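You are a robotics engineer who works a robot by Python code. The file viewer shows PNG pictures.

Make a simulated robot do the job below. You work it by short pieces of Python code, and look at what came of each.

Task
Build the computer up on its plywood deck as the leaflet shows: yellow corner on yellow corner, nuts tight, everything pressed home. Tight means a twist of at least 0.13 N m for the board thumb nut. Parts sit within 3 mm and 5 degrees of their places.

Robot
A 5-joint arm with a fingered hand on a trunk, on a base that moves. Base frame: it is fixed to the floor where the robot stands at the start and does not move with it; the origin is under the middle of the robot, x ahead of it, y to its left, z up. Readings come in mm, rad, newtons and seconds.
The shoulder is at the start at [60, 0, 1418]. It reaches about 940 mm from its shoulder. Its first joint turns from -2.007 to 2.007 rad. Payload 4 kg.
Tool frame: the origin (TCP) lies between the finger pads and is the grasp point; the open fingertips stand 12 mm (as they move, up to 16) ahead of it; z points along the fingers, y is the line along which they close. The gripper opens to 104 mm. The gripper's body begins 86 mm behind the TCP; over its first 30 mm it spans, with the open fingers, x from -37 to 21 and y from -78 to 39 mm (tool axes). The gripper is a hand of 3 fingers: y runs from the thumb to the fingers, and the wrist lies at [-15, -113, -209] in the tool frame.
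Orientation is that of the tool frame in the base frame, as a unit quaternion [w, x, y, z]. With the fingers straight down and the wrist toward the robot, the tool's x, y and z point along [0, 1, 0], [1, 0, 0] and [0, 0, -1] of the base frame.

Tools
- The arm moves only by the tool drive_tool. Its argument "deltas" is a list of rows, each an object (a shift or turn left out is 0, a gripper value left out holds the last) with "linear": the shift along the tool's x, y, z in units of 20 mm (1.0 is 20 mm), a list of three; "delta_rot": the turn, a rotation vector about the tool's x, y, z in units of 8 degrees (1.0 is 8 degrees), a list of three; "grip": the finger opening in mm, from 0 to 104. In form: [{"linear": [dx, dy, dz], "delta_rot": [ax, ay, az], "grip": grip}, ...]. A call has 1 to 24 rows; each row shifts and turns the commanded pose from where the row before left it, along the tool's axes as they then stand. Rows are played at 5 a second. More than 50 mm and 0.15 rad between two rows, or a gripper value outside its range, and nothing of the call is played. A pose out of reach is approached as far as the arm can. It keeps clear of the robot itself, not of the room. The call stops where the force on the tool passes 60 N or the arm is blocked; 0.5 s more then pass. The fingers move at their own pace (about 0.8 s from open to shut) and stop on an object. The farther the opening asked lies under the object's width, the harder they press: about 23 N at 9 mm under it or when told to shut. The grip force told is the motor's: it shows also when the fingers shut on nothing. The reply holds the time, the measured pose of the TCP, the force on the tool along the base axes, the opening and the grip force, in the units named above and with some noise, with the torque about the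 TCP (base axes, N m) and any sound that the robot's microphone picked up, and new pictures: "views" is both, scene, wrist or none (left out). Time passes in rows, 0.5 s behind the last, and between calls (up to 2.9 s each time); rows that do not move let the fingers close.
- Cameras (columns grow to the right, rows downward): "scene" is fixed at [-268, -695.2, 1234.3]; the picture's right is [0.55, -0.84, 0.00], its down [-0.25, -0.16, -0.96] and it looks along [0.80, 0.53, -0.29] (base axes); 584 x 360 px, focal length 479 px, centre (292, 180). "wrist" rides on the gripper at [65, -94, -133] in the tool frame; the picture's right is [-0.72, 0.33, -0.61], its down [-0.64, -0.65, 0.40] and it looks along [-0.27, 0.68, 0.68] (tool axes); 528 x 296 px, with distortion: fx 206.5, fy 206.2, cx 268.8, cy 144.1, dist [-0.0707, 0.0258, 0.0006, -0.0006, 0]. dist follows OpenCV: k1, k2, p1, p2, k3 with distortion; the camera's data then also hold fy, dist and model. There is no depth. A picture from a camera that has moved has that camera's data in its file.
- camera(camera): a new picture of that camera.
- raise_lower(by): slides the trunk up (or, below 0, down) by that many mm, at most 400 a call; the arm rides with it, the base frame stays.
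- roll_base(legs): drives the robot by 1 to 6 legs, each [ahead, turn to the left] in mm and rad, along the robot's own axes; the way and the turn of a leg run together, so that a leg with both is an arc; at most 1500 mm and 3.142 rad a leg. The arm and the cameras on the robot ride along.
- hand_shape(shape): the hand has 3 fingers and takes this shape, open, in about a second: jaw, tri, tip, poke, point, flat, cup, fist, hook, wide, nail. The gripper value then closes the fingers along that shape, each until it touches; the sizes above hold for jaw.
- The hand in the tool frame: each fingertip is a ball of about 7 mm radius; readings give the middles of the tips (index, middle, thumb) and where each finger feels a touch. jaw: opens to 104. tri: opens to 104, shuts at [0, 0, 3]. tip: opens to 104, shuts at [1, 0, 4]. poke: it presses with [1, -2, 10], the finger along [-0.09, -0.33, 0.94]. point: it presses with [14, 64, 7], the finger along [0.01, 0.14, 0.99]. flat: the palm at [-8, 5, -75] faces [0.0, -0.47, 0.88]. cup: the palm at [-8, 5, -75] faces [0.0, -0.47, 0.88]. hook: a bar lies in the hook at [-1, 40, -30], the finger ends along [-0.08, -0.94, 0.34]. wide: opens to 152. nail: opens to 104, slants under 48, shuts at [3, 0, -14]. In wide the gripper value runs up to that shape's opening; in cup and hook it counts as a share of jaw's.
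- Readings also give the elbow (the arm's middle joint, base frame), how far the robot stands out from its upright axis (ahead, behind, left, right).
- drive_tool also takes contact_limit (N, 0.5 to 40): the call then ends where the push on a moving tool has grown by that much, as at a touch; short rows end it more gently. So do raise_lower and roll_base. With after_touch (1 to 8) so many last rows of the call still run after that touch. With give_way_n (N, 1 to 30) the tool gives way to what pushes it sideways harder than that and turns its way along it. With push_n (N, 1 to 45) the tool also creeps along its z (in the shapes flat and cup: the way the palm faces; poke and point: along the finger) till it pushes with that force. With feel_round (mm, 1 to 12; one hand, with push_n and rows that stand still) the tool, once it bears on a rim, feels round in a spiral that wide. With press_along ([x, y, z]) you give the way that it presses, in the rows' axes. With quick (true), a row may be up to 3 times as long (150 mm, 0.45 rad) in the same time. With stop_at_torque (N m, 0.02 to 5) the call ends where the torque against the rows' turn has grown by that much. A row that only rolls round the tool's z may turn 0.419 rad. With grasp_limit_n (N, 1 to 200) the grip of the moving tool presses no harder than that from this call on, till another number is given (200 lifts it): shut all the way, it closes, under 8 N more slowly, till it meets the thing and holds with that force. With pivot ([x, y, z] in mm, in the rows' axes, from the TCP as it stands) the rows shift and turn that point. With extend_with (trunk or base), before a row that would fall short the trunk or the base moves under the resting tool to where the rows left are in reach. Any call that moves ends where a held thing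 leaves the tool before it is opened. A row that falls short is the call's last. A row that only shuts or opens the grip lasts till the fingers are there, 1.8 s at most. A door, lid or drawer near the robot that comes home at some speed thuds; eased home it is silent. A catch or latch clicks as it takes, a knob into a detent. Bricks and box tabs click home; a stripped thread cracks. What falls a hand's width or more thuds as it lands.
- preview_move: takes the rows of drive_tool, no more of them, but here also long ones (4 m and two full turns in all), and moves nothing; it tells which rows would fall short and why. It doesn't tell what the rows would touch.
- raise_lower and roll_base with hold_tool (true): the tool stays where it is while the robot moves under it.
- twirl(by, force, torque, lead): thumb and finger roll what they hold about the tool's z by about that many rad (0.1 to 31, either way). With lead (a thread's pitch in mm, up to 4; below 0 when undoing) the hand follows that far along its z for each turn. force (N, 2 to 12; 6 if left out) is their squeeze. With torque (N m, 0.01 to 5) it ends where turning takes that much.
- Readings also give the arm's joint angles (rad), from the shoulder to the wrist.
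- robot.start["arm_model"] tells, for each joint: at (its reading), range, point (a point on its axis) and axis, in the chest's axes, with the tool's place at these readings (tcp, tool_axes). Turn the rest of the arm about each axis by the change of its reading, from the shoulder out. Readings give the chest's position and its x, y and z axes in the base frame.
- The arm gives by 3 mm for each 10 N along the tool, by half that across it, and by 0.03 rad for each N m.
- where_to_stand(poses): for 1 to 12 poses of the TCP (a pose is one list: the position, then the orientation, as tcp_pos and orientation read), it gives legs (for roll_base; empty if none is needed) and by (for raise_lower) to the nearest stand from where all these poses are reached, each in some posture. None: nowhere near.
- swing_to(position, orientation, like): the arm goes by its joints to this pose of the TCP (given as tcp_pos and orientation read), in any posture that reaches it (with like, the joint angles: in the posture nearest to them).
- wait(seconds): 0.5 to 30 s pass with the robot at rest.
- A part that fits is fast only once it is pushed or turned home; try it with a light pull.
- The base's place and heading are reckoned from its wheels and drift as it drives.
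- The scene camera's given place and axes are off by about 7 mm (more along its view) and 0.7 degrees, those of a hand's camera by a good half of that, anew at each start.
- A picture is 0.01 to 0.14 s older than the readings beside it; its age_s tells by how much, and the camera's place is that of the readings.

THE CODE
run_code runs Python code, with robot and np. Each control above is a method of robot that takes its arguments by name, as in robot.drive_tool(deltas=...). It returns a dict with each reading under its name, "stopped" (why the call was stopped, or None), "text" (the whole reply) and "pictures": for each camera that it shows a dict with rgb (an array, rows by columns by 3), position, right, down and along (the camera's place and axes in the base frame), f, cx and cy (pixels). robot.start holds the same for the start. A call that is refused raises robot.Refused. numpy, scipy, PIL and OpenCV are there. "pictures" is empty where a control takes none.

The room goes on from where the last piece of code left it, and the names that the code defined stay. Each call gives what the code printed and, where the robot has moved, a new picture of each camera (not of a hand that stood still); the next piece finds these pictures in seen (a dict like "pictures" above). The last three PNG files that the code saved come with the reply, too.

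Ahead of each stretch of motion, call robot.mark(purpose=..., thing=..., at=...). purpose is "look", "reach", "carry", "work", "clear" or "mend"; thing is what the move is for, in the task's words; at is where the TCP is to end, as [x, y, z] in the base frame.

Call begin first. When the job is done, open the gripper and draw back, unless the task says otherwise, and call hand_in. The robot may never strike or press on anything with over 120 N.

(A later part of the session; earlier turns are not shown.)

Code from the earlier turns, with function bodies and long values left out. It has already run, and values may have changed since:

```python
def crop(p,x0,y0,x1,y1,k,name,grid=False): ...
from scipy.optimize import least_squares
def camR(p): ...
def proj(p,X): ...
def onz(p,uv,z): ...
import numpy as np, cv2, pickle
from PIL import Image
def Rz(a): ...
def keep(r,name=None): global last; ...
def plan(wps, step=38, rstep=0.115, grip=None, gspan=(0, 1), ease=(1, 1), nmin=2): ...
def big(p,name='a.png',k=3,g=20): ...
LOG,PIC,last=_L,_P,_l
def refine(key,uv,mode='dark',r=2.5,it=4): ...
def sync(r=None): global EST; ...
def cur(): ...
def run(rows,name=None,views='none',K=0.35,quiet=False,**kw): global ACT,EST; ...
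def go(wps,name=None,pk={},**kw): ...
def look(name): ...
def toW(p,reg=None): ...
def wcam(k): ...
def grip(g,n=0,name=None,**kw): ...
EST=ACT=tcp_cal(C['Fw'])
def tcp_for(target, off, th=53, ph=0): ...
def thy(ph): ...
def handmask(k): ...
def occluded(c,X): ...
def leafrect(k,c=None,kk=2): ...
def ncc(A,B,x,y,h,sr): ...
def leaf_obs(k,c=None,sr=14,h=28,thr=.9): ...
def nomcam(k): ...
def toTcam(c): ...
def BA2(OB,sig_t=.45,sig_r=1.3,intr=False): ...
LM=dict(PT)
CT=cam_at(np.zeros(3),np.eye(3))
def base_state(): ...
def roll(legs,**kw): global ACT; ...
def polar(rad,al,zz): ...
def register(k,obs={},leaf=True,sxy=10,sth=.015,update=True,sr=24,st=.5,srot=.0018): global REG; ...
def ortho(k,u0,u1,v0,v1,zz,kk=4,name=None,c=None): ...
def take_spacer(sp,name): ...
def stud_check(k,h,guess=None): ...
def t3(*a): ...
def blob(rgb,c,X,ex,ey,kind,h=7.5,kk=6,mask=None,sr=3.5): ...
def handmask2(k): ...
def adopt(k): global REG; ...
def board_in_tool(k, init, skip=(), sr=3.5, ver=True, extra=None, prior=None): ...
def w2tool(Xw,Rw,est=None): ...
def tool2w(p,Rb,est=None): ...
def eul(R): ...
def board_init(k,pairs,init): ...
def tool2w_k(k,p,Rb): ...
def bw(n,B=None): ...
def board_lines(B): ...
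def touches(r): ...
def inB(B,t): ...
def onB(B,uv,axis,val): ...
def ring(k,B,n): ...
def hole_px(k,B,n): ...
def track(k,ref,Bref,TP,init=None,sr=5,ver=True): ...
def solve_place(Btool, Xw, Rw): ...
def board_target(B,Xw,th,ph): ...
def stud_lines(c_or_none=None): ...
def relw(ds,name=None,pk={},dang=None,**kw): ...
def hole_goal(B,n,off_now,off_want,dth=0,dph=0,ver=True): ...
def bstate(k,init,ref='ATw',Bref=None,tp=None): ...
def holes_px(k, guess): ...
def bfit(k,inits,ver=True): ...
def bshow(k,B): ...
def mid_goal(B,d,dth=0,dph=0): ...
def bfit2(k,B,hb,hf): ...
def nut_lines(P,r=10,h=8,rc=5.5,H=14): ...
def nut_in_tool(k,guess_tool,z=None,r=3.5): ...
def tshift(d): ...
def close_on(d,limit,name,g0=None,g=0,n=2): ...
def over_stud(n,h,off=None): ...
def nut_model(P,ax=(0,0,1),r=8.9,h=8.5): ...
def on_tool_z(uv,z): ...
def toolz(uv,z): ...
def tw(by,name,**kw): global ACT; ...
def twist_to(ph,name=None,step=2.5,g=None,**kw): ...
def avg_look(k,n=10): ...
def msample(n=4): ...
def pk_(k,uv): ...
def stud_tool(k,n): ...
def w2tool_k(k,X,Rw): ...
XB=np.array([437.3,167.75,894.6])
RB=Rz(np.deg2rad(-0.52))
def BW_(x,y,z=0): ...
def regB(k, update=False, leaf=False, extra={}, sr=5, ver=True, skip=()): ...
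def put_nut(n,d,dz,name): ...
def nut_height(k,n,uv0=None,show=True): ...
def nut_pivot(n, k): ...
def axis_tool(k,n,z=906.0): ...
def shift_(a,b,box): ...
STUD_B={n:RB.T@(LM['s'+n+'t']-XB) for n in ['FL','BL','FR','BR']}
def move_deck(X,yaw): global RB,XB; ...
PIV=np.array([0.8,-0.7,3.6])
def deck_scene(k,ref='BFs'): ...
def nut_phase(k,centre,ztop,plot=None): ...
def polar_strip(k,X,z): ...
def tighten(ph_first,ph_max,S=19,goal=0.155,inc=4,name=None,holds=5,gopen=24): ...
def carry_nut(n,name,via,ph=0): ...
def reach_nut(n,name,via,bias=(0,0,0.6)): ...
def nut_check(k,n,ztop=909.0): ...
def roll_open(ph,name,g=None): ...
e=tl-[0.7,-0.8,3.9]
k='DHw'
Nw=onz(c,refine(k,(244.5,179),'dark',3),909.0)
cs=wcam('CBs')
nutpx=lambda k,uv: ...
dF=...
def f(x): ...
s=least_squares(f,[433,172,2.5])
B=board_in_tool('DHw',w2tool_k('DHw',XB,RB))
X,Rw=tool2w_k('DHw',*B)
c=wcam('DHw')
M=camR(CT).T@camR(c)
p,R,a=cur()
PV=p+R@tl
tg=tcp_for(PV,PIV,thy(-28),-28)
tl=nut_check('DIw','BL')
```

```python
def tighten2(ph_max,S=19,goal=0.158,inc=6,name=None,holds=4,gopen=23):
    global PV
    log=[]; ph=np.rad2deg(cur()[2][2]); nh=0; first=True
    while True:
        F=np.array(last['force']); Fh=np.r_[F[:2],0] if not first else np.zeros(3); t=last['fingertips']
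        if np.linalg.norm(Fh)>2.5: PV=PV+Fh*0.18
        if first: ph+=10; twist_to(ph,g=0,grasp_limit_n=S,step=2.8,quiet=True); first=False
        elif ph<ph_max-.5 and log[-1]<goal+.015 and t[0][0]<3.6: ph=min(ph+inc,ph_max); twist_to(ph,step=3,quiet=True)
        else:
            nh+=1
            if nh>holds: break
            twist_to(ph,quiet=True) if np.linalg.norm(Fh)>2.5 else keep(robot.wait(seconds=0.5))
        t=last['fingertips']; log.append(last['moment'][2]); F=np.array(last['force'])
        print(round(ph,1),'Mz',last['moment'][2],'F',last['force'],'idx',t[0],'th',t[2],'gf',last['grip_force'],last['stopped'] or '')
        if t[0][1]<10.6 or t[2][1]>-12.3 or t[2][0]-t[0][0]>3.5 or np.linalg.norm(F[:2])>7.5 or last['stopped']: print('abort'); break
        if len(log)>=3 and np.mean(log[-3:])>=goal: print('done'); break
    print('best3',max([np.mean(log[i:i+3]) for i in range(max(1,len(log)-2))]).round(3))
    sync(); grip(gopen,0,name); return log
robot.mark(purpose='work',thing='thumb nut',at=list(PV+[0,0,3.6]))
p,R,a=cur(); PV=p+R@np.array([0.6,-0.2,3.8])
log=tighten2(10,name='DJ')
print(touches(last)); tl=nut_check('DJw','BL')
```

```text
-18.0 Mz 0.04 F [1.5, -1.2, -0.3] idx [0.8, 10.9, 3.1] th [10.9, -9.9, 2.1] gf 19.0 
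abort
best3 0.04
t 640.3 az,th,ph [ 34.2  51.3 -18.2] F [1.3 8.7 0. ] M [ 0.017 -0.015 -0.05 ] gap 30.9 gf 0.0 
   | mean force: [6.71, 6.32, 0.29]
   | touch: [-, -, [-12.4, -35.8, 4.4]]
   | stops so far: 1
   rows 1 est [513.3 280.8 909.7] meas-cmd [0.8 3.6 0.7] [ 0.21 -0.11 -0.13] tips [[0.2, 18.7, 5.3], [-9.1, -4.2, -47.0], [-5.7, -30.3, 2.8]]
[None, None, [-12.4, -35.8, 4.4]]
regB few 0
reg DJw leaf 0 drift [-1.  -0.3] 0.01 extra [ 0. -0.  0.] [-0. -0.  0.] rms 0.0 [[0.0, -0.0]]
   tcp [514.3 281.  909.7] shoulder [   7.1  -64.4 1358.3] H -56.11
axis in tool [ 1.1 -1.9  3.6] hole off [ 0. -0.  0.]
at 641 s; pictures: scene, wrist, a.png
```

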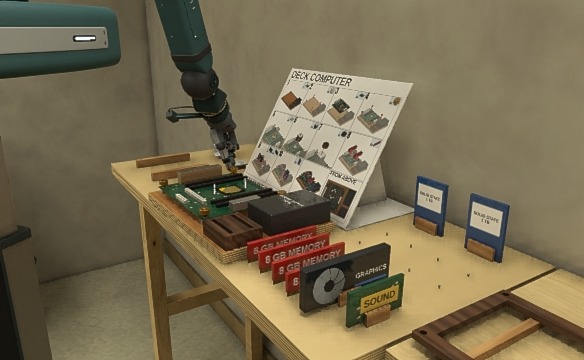

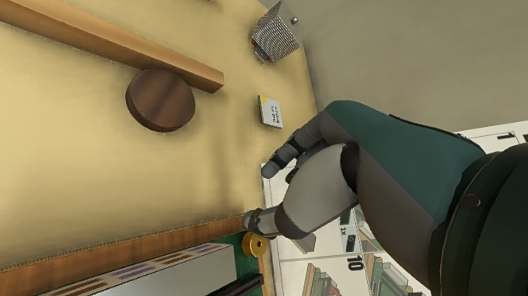

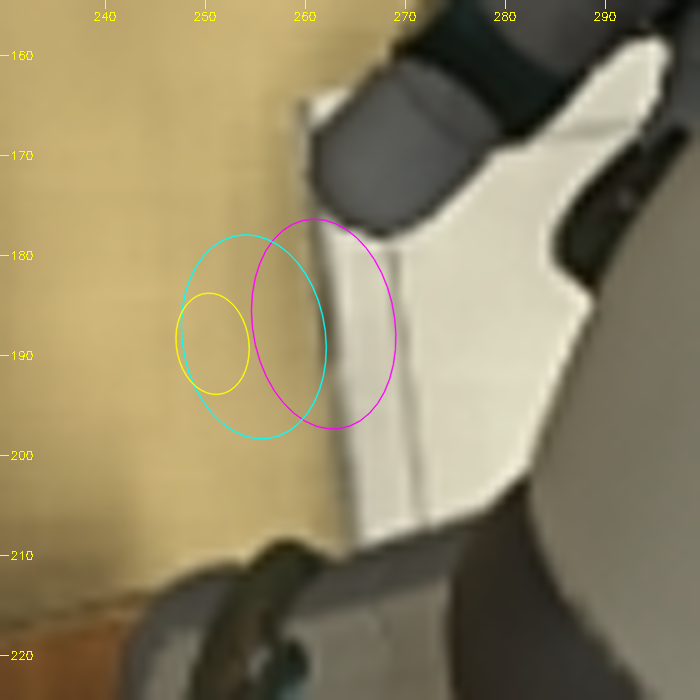

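```python
crop(PIC['DJs'],130,130,360,300,6,'a.png',10); big(PIC['DJw'],'b.png'); print(last['text'])
```

```text
time_s: 640.3
tcp_pos: [588.5, 57.0, 911.3]
orientation: [0.084, 0.533, 0.84, -0.051]
force: [4.6, 7.5, 0.0]
mean force: [6.71, 6.32, 0.29]
moment: [0.01, -0.02, -0.05]
finger_gap: 30.9
grip_force: 0.0
shape: tip
fingertips: [[0.2, 18.7, 5.3], [-9.1, -4.2, -47.0], [-5.7, -30.3, 2.8]]
touch: [-, -, [-12.4, -35.8, 4.4]]
joint angles: [-1.576, 1.234, 0.0, 1.532, 0.0, -0.3, -0.316]
elbow: [310.4, -0.6, 1437.7]
joints allow a turn about the tool's z of: [0.0, 0.0]
trunk travel left (down, up): [-871.0, 119.0]
robot x, y, heading: [-25.8, -2.6, -1.379]
stands out: [286.0, 286.0, 658.0, 326.0]
chest position: [-25.8, -2.0, 1358.2]
chest axes: [[0.1821, -0.9833, 0.0007], [0.9833, 0.1821, -0.0009], [0.0008, 0.0008, 1.0]]
stops so far: 1
at 641 s; pictures: a.png, b.png
```

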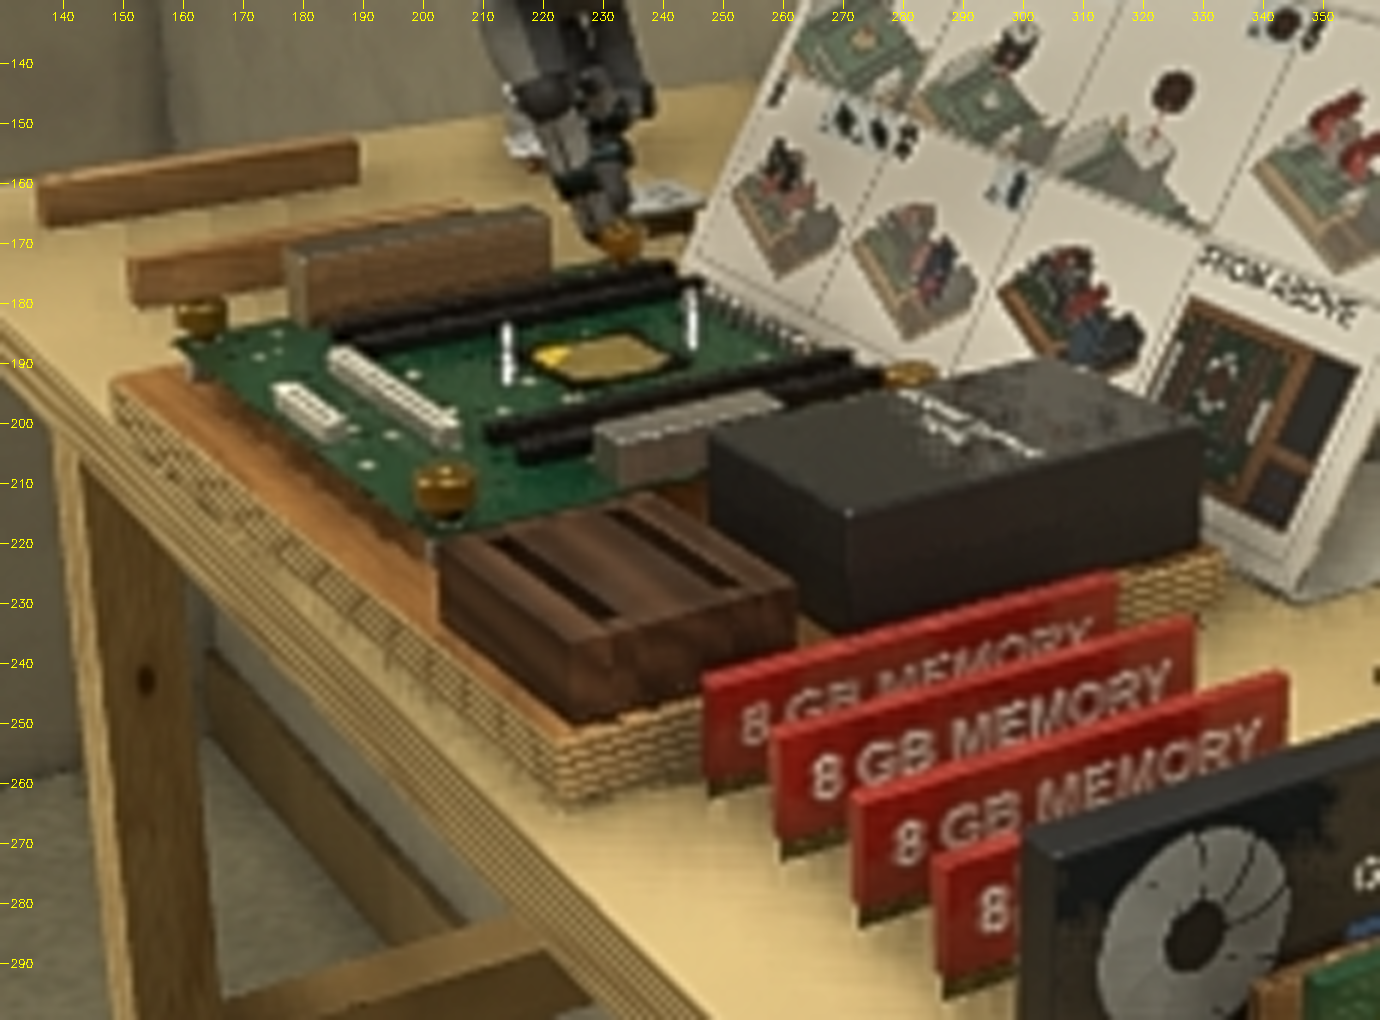

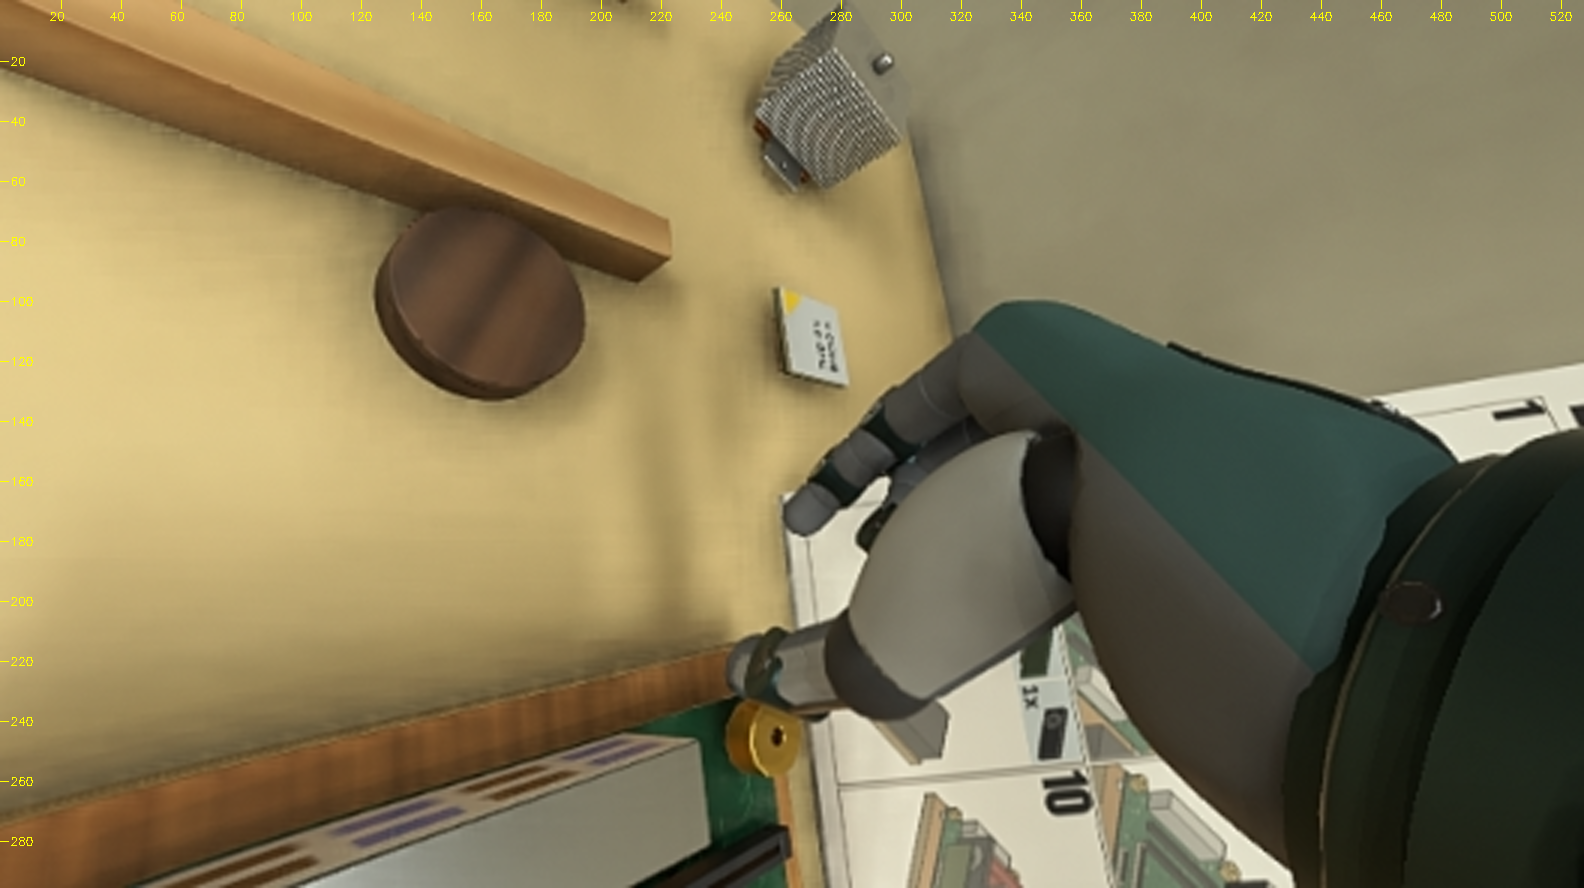

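```python
p,R,a=cur(); robot.mark(purpose='mend',thing='deck',at=list(p+[0,0,45]))
th_,ph_=np.rad2deg(a[1]),np.rad2deg(a[2])
rows,_=plan([(p+R@[4,12,0]+[0,0,12],th_,ph_),(p+R@[4,12,0]+[0,0,45],52.5,-8)],step=22,ease=(0,1))
rows[0]['grip']=12
run(rows,'DK')
a_=PIC['DIs']['rgb'].astype(float); b_=PIC['DKs']['rgb'].astype(float)
print('sticks',shift_(a_,b_,(258,240,345,300)),'stick1',shift_(a_,b_,(262,232,312,247)))
register('DKw',update=False); big(PIC['DKw'],'a.png')
```

```text
t 642.0 az,th,ph [34.2 52.7 -7.4] F [-0.1  0.3  0. ] M [-0.009 -0.004  0.01 ] gap 11.4 gf 0.1 
   | stops so far: 1
   rows 4 est [517.6 292.5 953.4] meas-cmd [-1.8  0.3 -1.7] [ 0.22  0.19 -0.27] tips [[0.7, 10.8, 3.2], [-9.1, -4.2, -47.0], [0.1, -13.1, 2.5]]
sticks (array([ 0.01, -0.02], dtype=float32), 0.999) stick1 (array([-0.1 ,  0.26], dtype=float32), 0.618)
reg DKw leaf 5 drift [ 1.  -0.8] 0.06 extra [-0.38  0.16  0.35] [-0.2  1.5 -1. ] rms 0.13 []
   tcp [517.  292.7 953.4] shoulder [   7.3  -65.3 1356.6] H -56.09
at 642 s; pictures: scene, wrist, a.png
```

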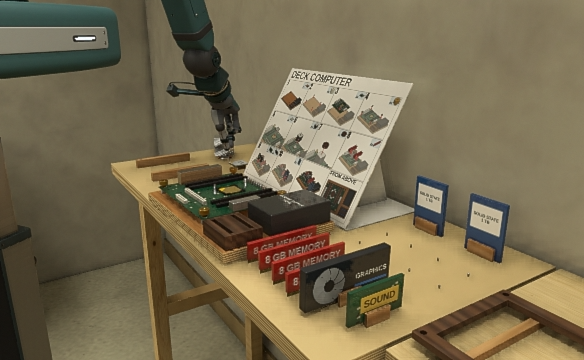

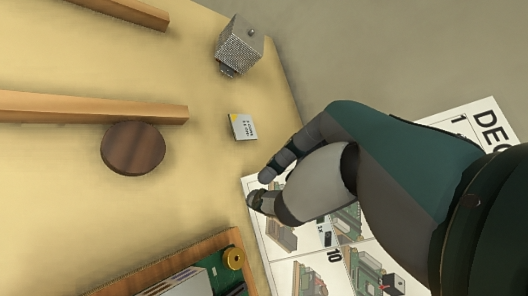

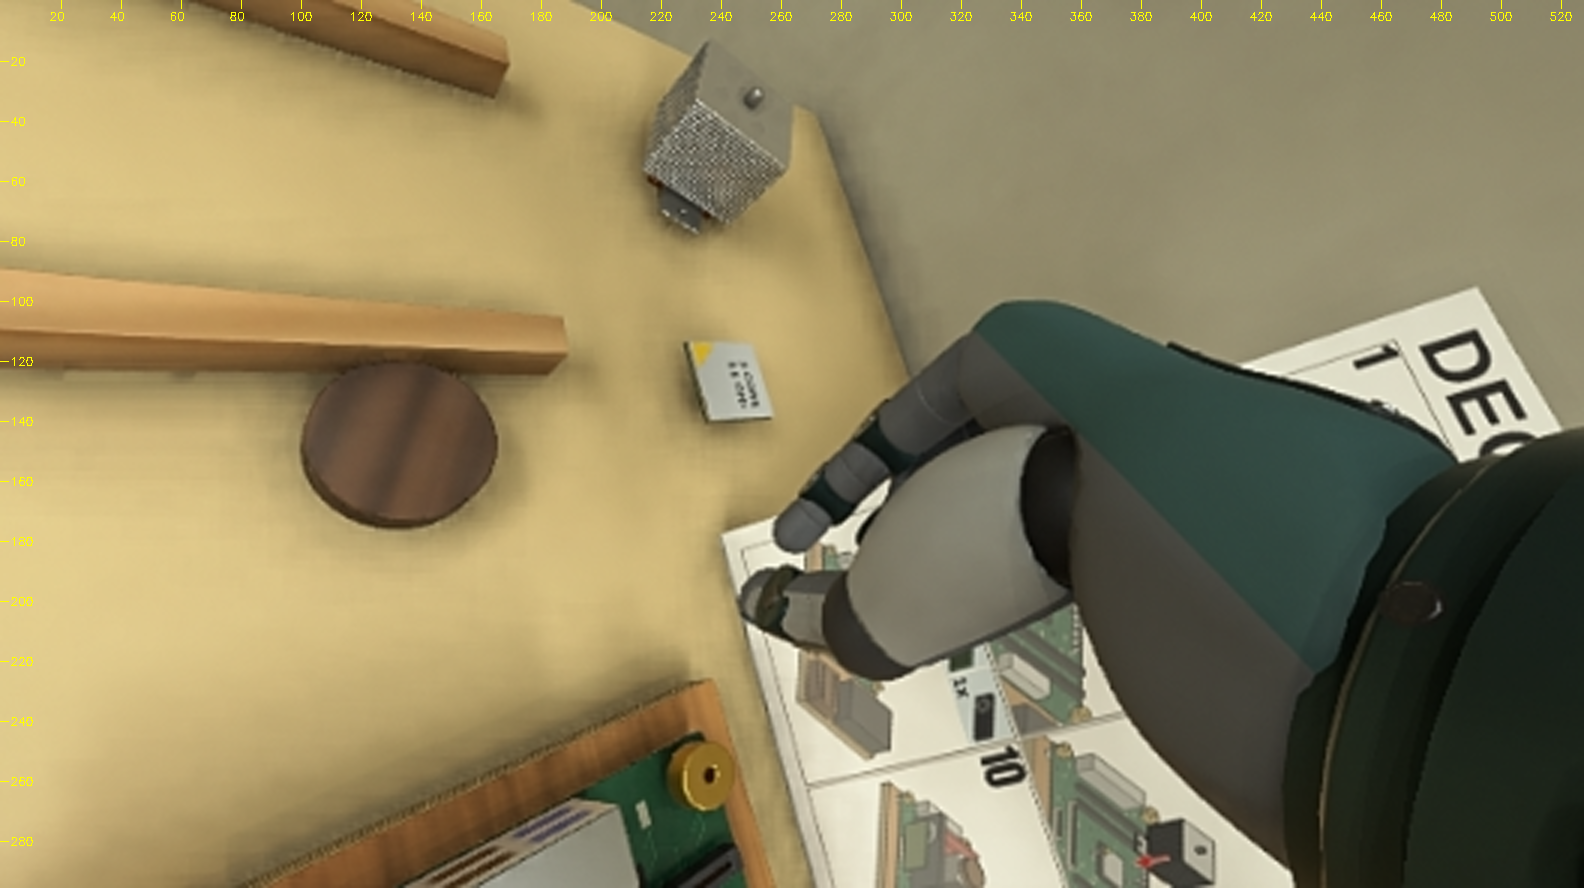

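```python
k='DKw'; Nw=onz(wcam(k),refine(k,(236.5,258),'dark',3),909.0); print(Nw)
crop(PIC['DKs'],150,160,300,225,10,'b.png',10)
deck_hist={'DD':0.37,'DE':.37,'DF':.37,'DG':.37,'DH':2.8,'DI':2.8,'DJ':2.5,'DK':2.5,'DA':.37}
px={'DDw':(262,185.7),'DEw':(263,186),'DFw':(262,183.7),'DGw':(263,185),'DHw':(244.5,179),'DIw':(263.5,185.5),'DJw':(259,245),'DKw':(236.5,258)}
def polar_strip(k,X,z,yaw=0):
    t,r,S=nut_phase(k,X,z); S=np.roll(S,-int(round(yaw/2)),0); im=np.clip(S.transpose(1,0,2)*1.4,0,255).astype(np.uint8)[5:45]
    im=cv2.resize(im,None,fx=8,fy=3,interpolation=cv2.INTER_CUBIC).copy()
    for x in range(0,1440,120): cv2.line(im,(x,0),(x,12),(255,0,255),1)
    cv2.putText(im,k,(5,30),0,.6,(255,255,255),1); return im
PIC['DJw'].pop('fix',None)
strips=[]
for k,uv in px.items():
    c=wcam(k); uv=refine(k,uv,'dark',2.5); strips.append(polar_strip(k,onz(c,uv,909),909,deck_hist[k[:2]]))
Image.fromarray(np.vstack(strips)).save('a.png')
```

```text
[499.888 237.994 909.   ]
at 642 s; pictures: b.png, a.png
```

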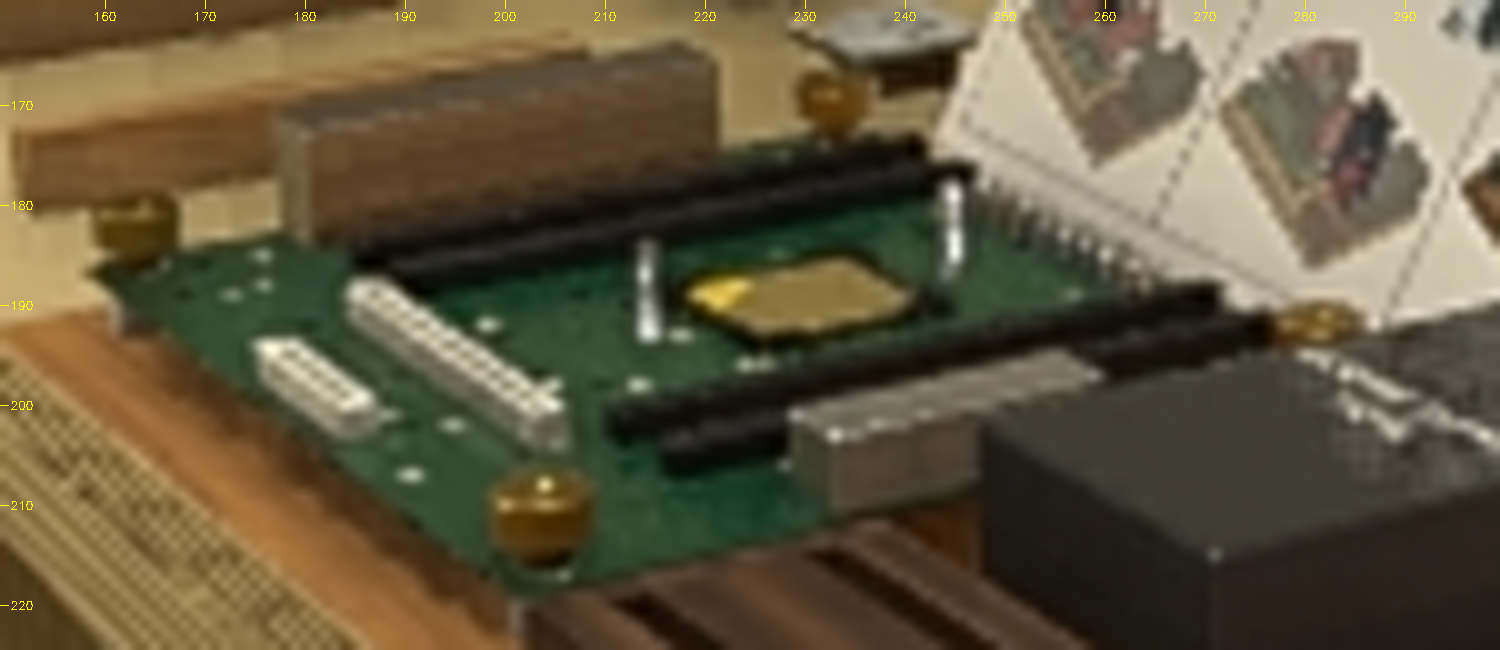

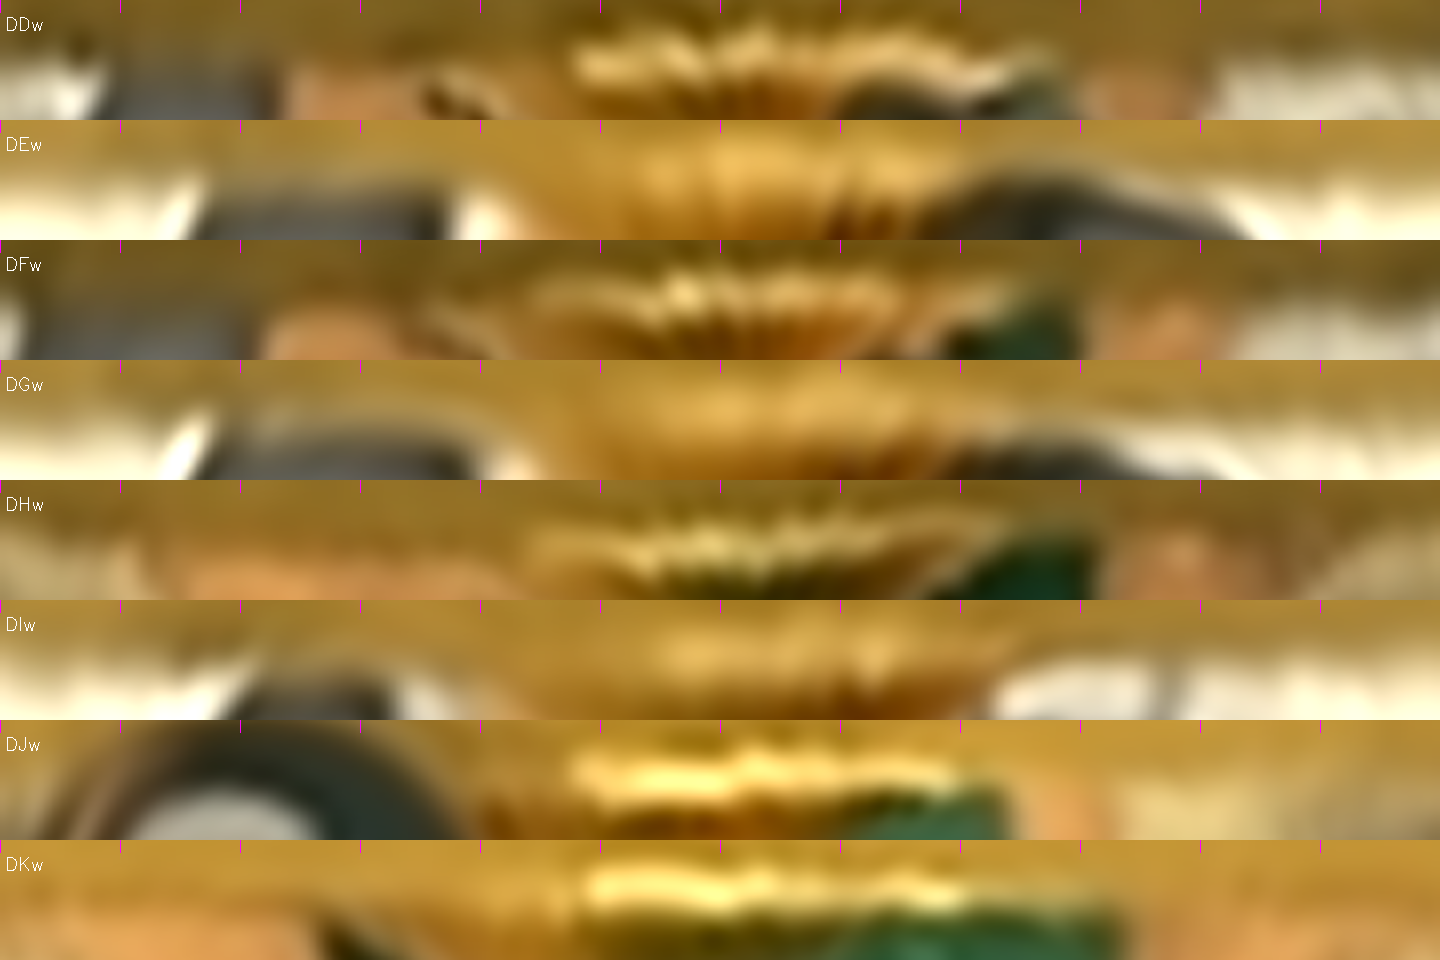

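```python
px={'CRw':(263,185),'CSw':(263,187),'CTw':(260,185.5),'CUw':(263,186),'CVw':(262.5,186),'CKw':(264.5,189),'CMw':(261.7,185),'BLw':(262.6,185.3),'BQw':(261.2,187.3)}
strips=[]
for k,uv in px.items():
    c=wcam(k); uv=refine(k,uv,'dark',2.5); strips.append(polar_strip(k,onz(c,uv,909),909,0))
Image.fromarray(np.vstack(strips)).save('a.png')
```

```text
at 642 s; pictures: a.png
```

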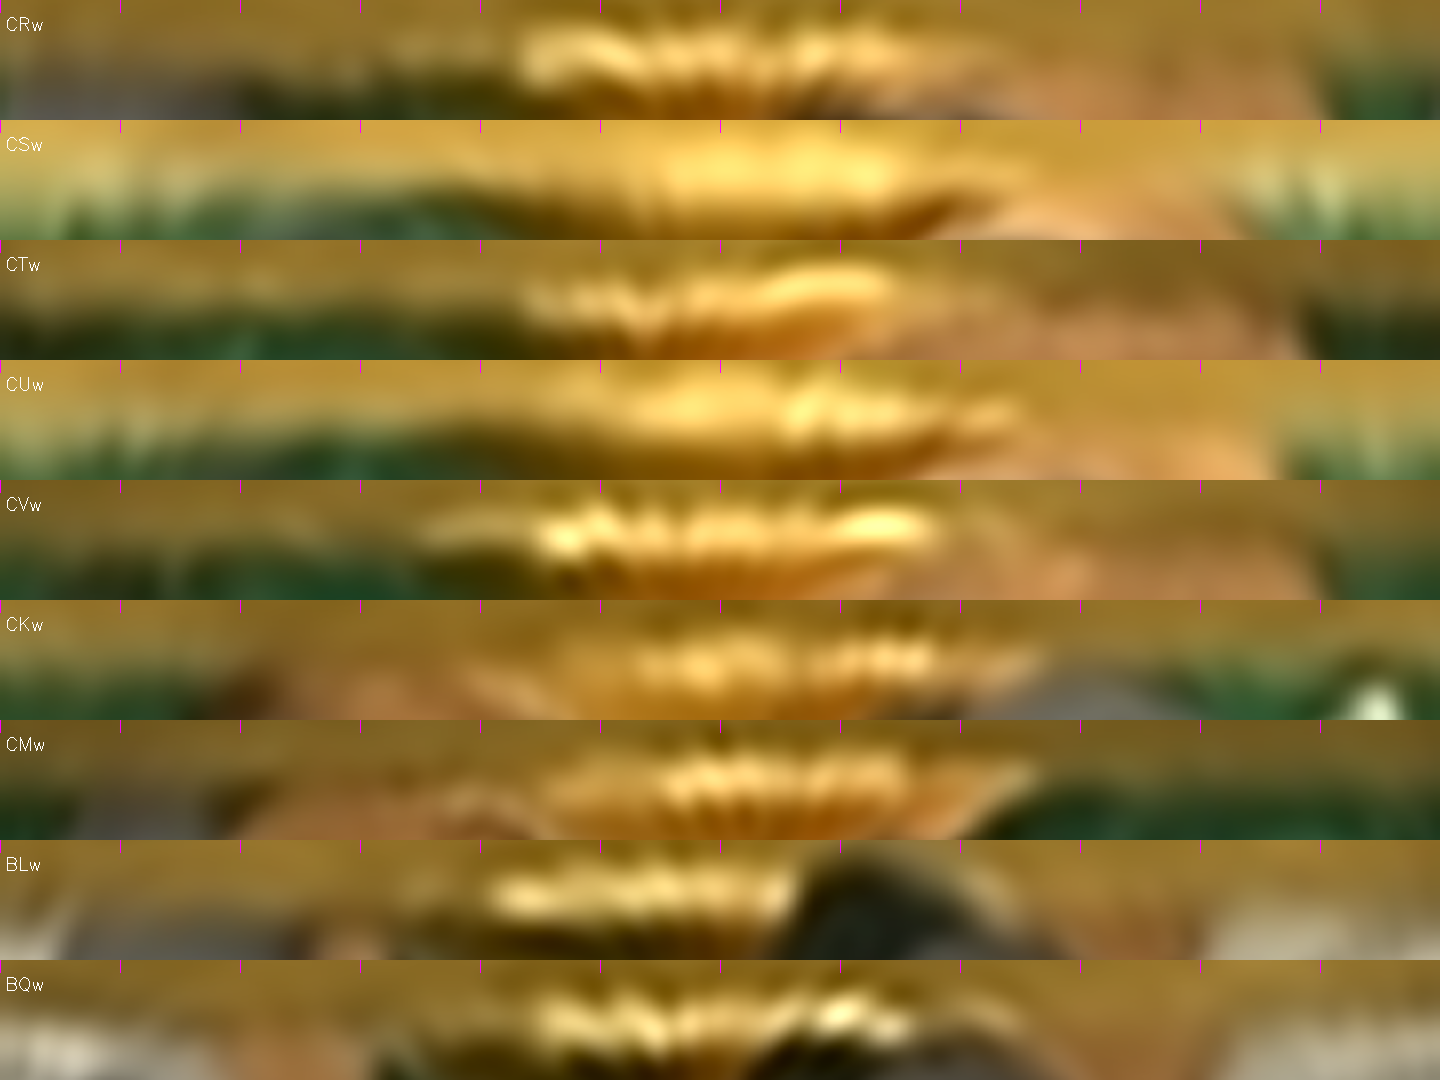

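```python
dF=[('FL',np.array([163.1,180.6])-[162.3,175.3]),('FR',np.array([203.6,208.6])-[203.2,201.3]),('BR',np.array([281.5,191.2])-[277.3,184.3])]
s=least_squares(f,[419,130,2.5]); print(s.x,np.round(s.fun,1))
move_deck((s.x[0],s.x[1],894.6),s.x[2])
c=wcam('DKw'); M=camR(CT).T@camR(c); tl=CT['position']+M@(np.r_[Nw[:2],906.0]-c['position']); p,R,a=cur(); PV=p+R@tl
tg=tcp_for(PV,PIV,thy(-34),-34); robot.mark(purpose='mend',thing='deck',at=list(tg))
go([(tg+[0,0,22],thy(-28),-28),(tg+[0,0,8],thy(-34),-34),(tg,thy(-34),-34)],'DL',pk=dict(rstep=.11,step=14,grip=27,gspan=(0.0,.4)))
tl=nut_check('DLw','BL'); print(touches(last))
```

```text
[419.241 131.165   2.054] [ 1.3  0.3 -1.7  0.6  0.3  2.3 -0.2 -0.1]
t 644.3 az,th,ph [ 32.4  48.  -33.8] F [-0.1  0.5  0. ] M [ 0.013 -0.005 -0.01 ] gap 27.5 gf 0.0 
   | stops so far: 1
   rows 9 est [500.6 238.3 910.2] meas-cmd [-0.4 -0.5 -0.4] [ 0.01  0.3  -0.04] tips [[0.2, 20.7, 3.7], [-9.1, -4.2, -47.0], [0.4, -21.4, 3.4]]
regB 4 of 4 reg DLw leaf 0 drift [-0.1  0.1] -0.01 extra [-0.07  0.01  0.04] [-0. -0. -0.] rms 0.06    tcp [500.8 238.9 910.2] shoulder [   7.2  -65.3 1356.6] H -56.1
axis in tool [ 1.5 -1.   3.9] hole off [0.3 0.7 0. ]
[None, None, None]
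at 644 s; pictures: scene, wrist, a.png
```

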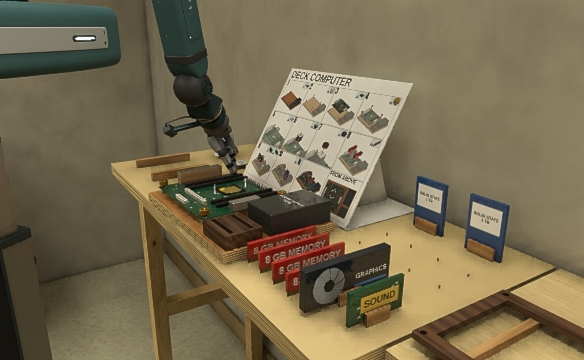

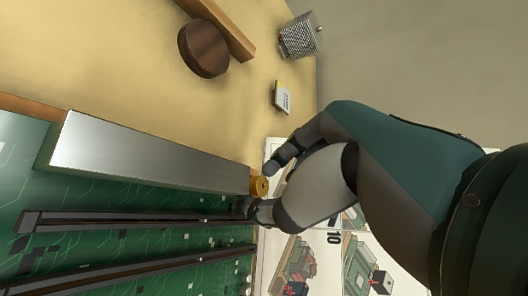

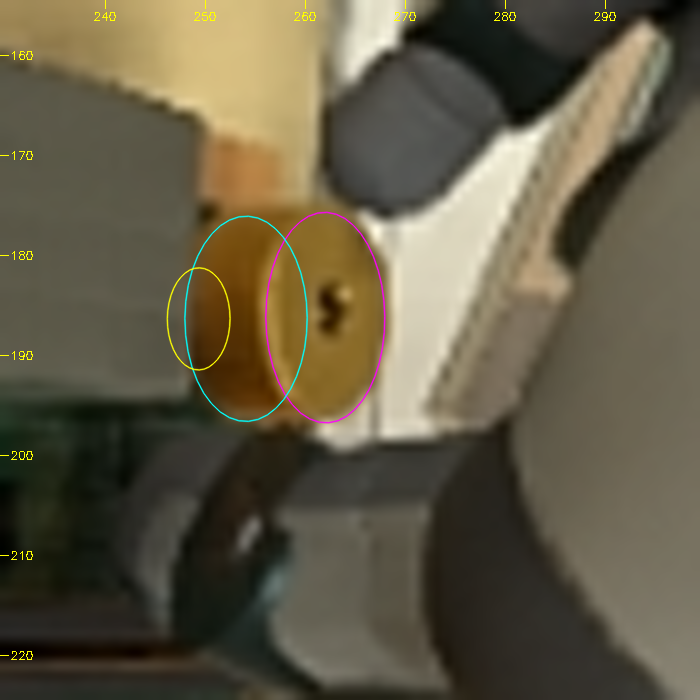

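```python
close_on((0.9,0.3,0),14,None,g0=24,n=1)
def st_():
    t=last['fingertips']; print('F',last['force'],'M',last['moment'],'idx',t[0],'th',t[2],last['stopped']); return t
t=st_()
ok=t[0][1]>11 and abs(t[2][0])<3.5
for d in (8,16,18):
    if not ok: break
    relw([(0.5*d,0.866*d,0)],pk=dict(step=3.0),dang=[(0,d*0.05)],quiet=True)
    t=st_(); ok=(t[0][1]-t[2][1]>22) and abs(t[2][0])<4.5 and abs(t[0][0])<4.5 and not last['stopped']
look('DM'); print(toW(EST[0]),ok)
crop(PIC['DMw'],230,155,300,225,10,'a.png',10)
```

```text
t 646.1 az,th,ph [ 32.4  48.2 -33.6] F [ 2.6 -0.7 -0.2] M [-0.026 -0.066 -0.03 ] gap 17.9 gf 14.4 
   | mean force: [1.15, -1.25, 0.0]
   | touch: [[0.5, 8.2, 3.1], -, [1.0, -10.0, 2.2]]
   | stops so far: 1
   rows 3 est [500.2 238.6 909.7] meas-cmd [ 0.4 -1.2 -0.5] [-0.01  0.27 -0.12] tips [[1.4, 13.5, 3.1], [-9.2, -2.8, -53.8], [-0.6, -15.2, 1.9]]
F [2.1, -1.7, -0.2] M [-0.05, -0.05, -0.03] idx [1.4, 13.5, 3.1] th [-0.6, -15.2, 1.9] None
F [-4.9, -7.0, 1.1] M [-0.06, 0.04, 0.03] idx [1.8, 9.2, 2.8] th [-0.8, -18.3, 2.3] None
F [-7.0, -7.3, 1.8] M [-0.05, 0.03, 0.04] idx [0.8, 8.8, 1.7] th [1.6, -19.6, 4.1] None
F [-7.1, -8.0, 1.7] M [-0.04, 0.01, 0.06] idx [1.0, 8.3, 3.0] th [0.6, -16.9, 2.7] None
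[518.923 271.855 909.436] True
at 651 s; pictures: scene, wrist, a.png
```

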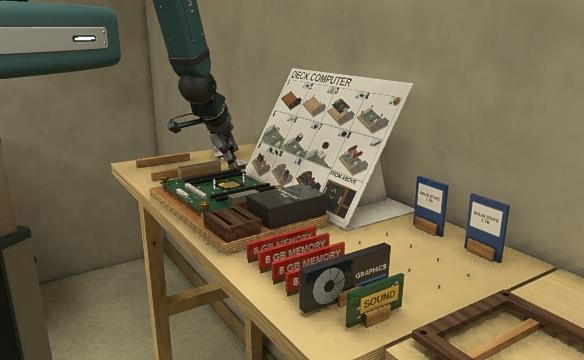

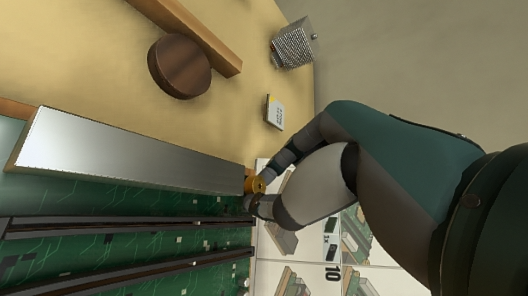

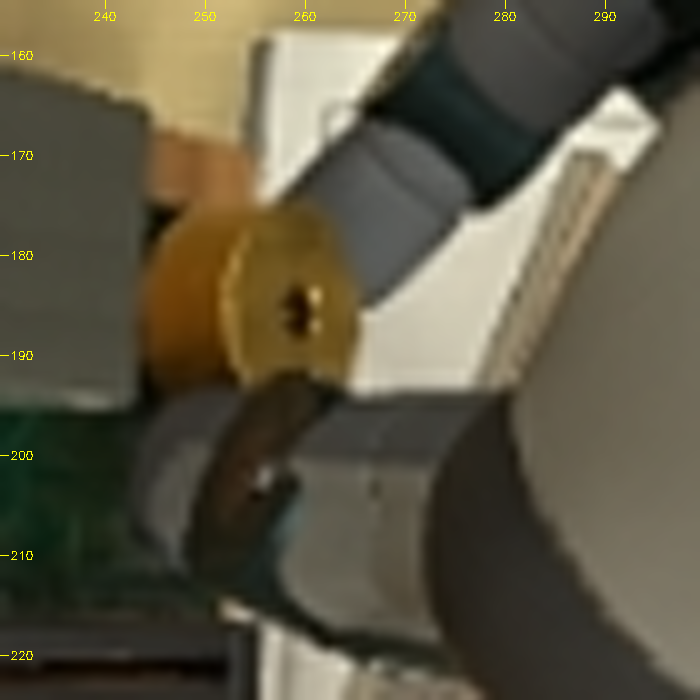

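```python
rows,_=plan([tshift((1.5,-5,0))],step=2.5)
run(rows+[dict(grip=26)],'DN'); st_()
k='DNw'; register(k,update=False); Nw=onz(wcam(k),refine(k,refine(k,(261,186),'dark',4),'dark',2.5),909.0); print(Nw)
x0=Nw-Rz(np.deg2rad(1.5))@STUD_B['BL']; move_deck((x0[0],x0[1],894.6),1.5)
try:
    B=board_in_tool(k,w2tool_k(k,XB,RB)); X,Rw=tool2w_k(k,*B); print(X,eul(Rw)); yw=eul(Rw)[2]; x0=Nw-Rz(np.deg2rad(yw))@STUD_B['BL']; move_deck((x0[0],x0[1],894.6),yw)
except Exception as e: print(e)
tl=nut_check(k,'BL'); crop(PIC['DNs'],150,160,300,225,10,'b.png',10); print(XB)
```

```text
t 653.3 az,th,ph [ 34.   47.8 -31.8] F [-0.1 -0.3  0.1] M [ 0.005  0.013 -0.01 ] gap 26.0 gf 0.1 
   | stops so far: 1
   rows 5 est [515.9 269.1 909. ] meas-cmd [2.1 2.3 0.5] [ 0.13 -0.18  0.24] tips [[0.0, 18.3, 3.7], [-8.7, -4.0, -54.3], [0.3, -20.0, 2.8]]
F [-0.2, -0.2, 0.1] M [0.01, 0.01, -0.01] idx [0.0, 18.3, 3.7] th [0.3, -20.0, 2.8] None
reg DNw leaf 3 drift [-1.8 -3.4] 0.06 extra [-0.01 -0.    0.01] [-0.1 -0.1 -0.2] rms 0.06 []
   tcp [518.  271.9 909. ] shoulder [   7.5  -66.9 1357.9] H -56.09
[513.127 270.14  909.   ]
board DNw n 4 good 4 med 0.04 shift [-0.75 -0.64 -0.27] turn deg [ 0.36  0.22 -0.19] sd [0.21 0.14 0.83 6.05 4.75 2.71]
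[431.111 163.131 895.107] [-0.22  0.4   1.55]
regB 4 of 4 reg DNw leaf 0 drift [-0.  0.] -0.0 extra [ 0.19 -0.03 -0.12] [-0.  -0.2  0.1] rms 0.08    tcp [517.7 272.8 909. ] shoulder [   7.5  -66.9 1357.9] H -56.09
axis in tool [ 3.6 -4.7  2.1] hole off [0.2 0.9 0. ]
[431.023 163.928 894.6  ]
at 653 s; pictures: scene, wrist, a.png, b.png
```

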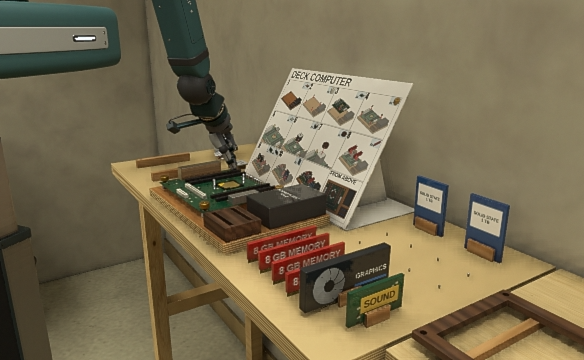

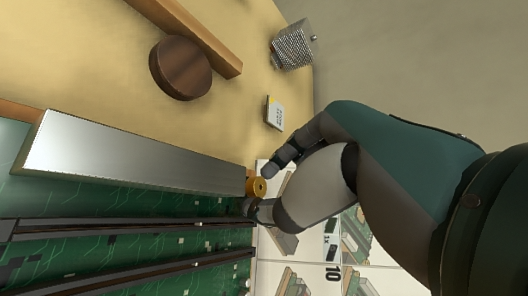

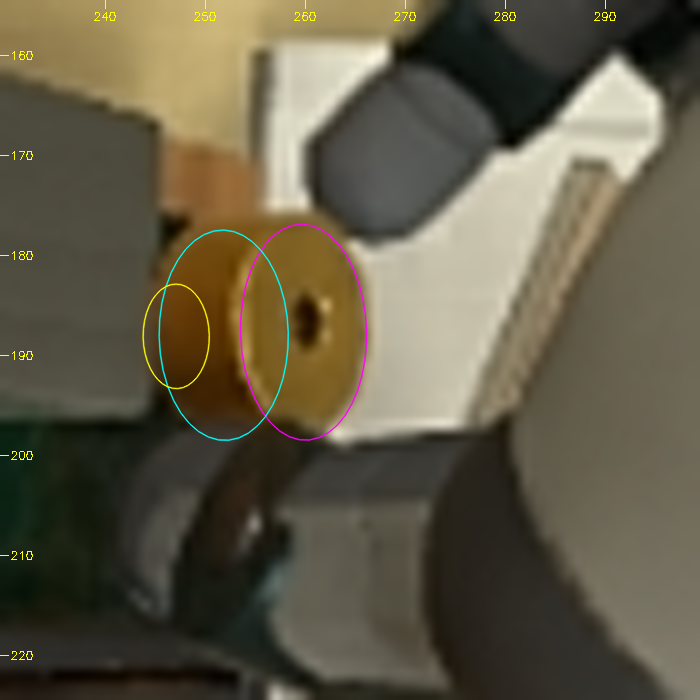

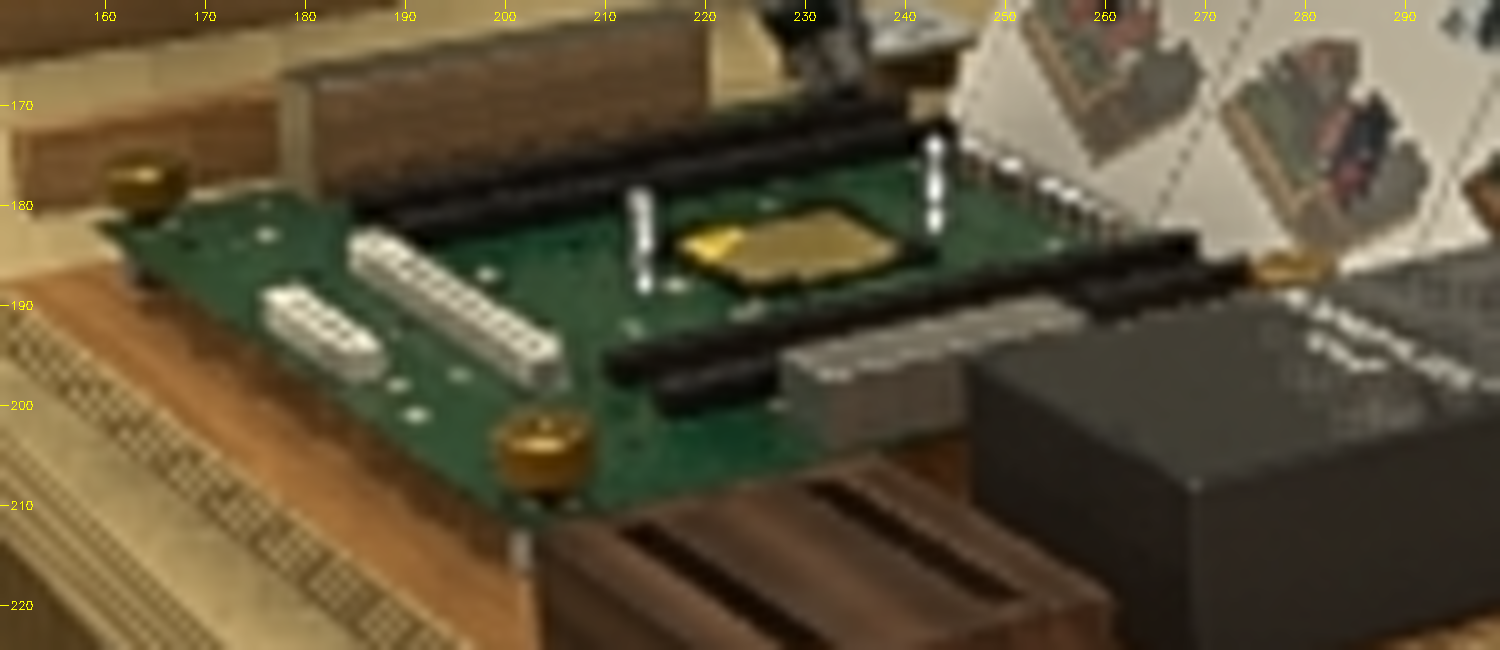

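```python
go([tshift((3.1,-3.0,-1.7))],'DO',pk=dict(step=2.5))
tl=nut_check('DOw','BL'); print(touches(last))
```

```text
t 654.5 az,th,ph [ 34.1  47.8 -31.8] F [0.3 0.3 0.8] M [0.005 0.013 0.01 ] gap 28.3 gf 0.1 
   | stops so far: 1
   rows 4 est [512.1 268.6 909.6] meas-cmd [2.1 0.7 0.3] [ 0.09 -0.18 -0.02] tips [[1.2, 20.1, 2.8], [-8.5, -4.2, -48.6], [0.3, -20.0, 2.8]]
regB 4 of 4 reg DOw leaf 0 drift [ 0. -0.] 0.0 extra [-0.32  0.05  0.2 ] [-0.1  0.1 -0.1] rms 0.08    tcp [513.9 271.  909.6] shoulder [   7.4  -66.9 1357.9] H -56.1
axis in tool [ 1.3 -1.2  2.9] hole off [0.  0.7 0. ]
[None, None, None]
at 655 s; pictures: scene, wrist, a.png
```

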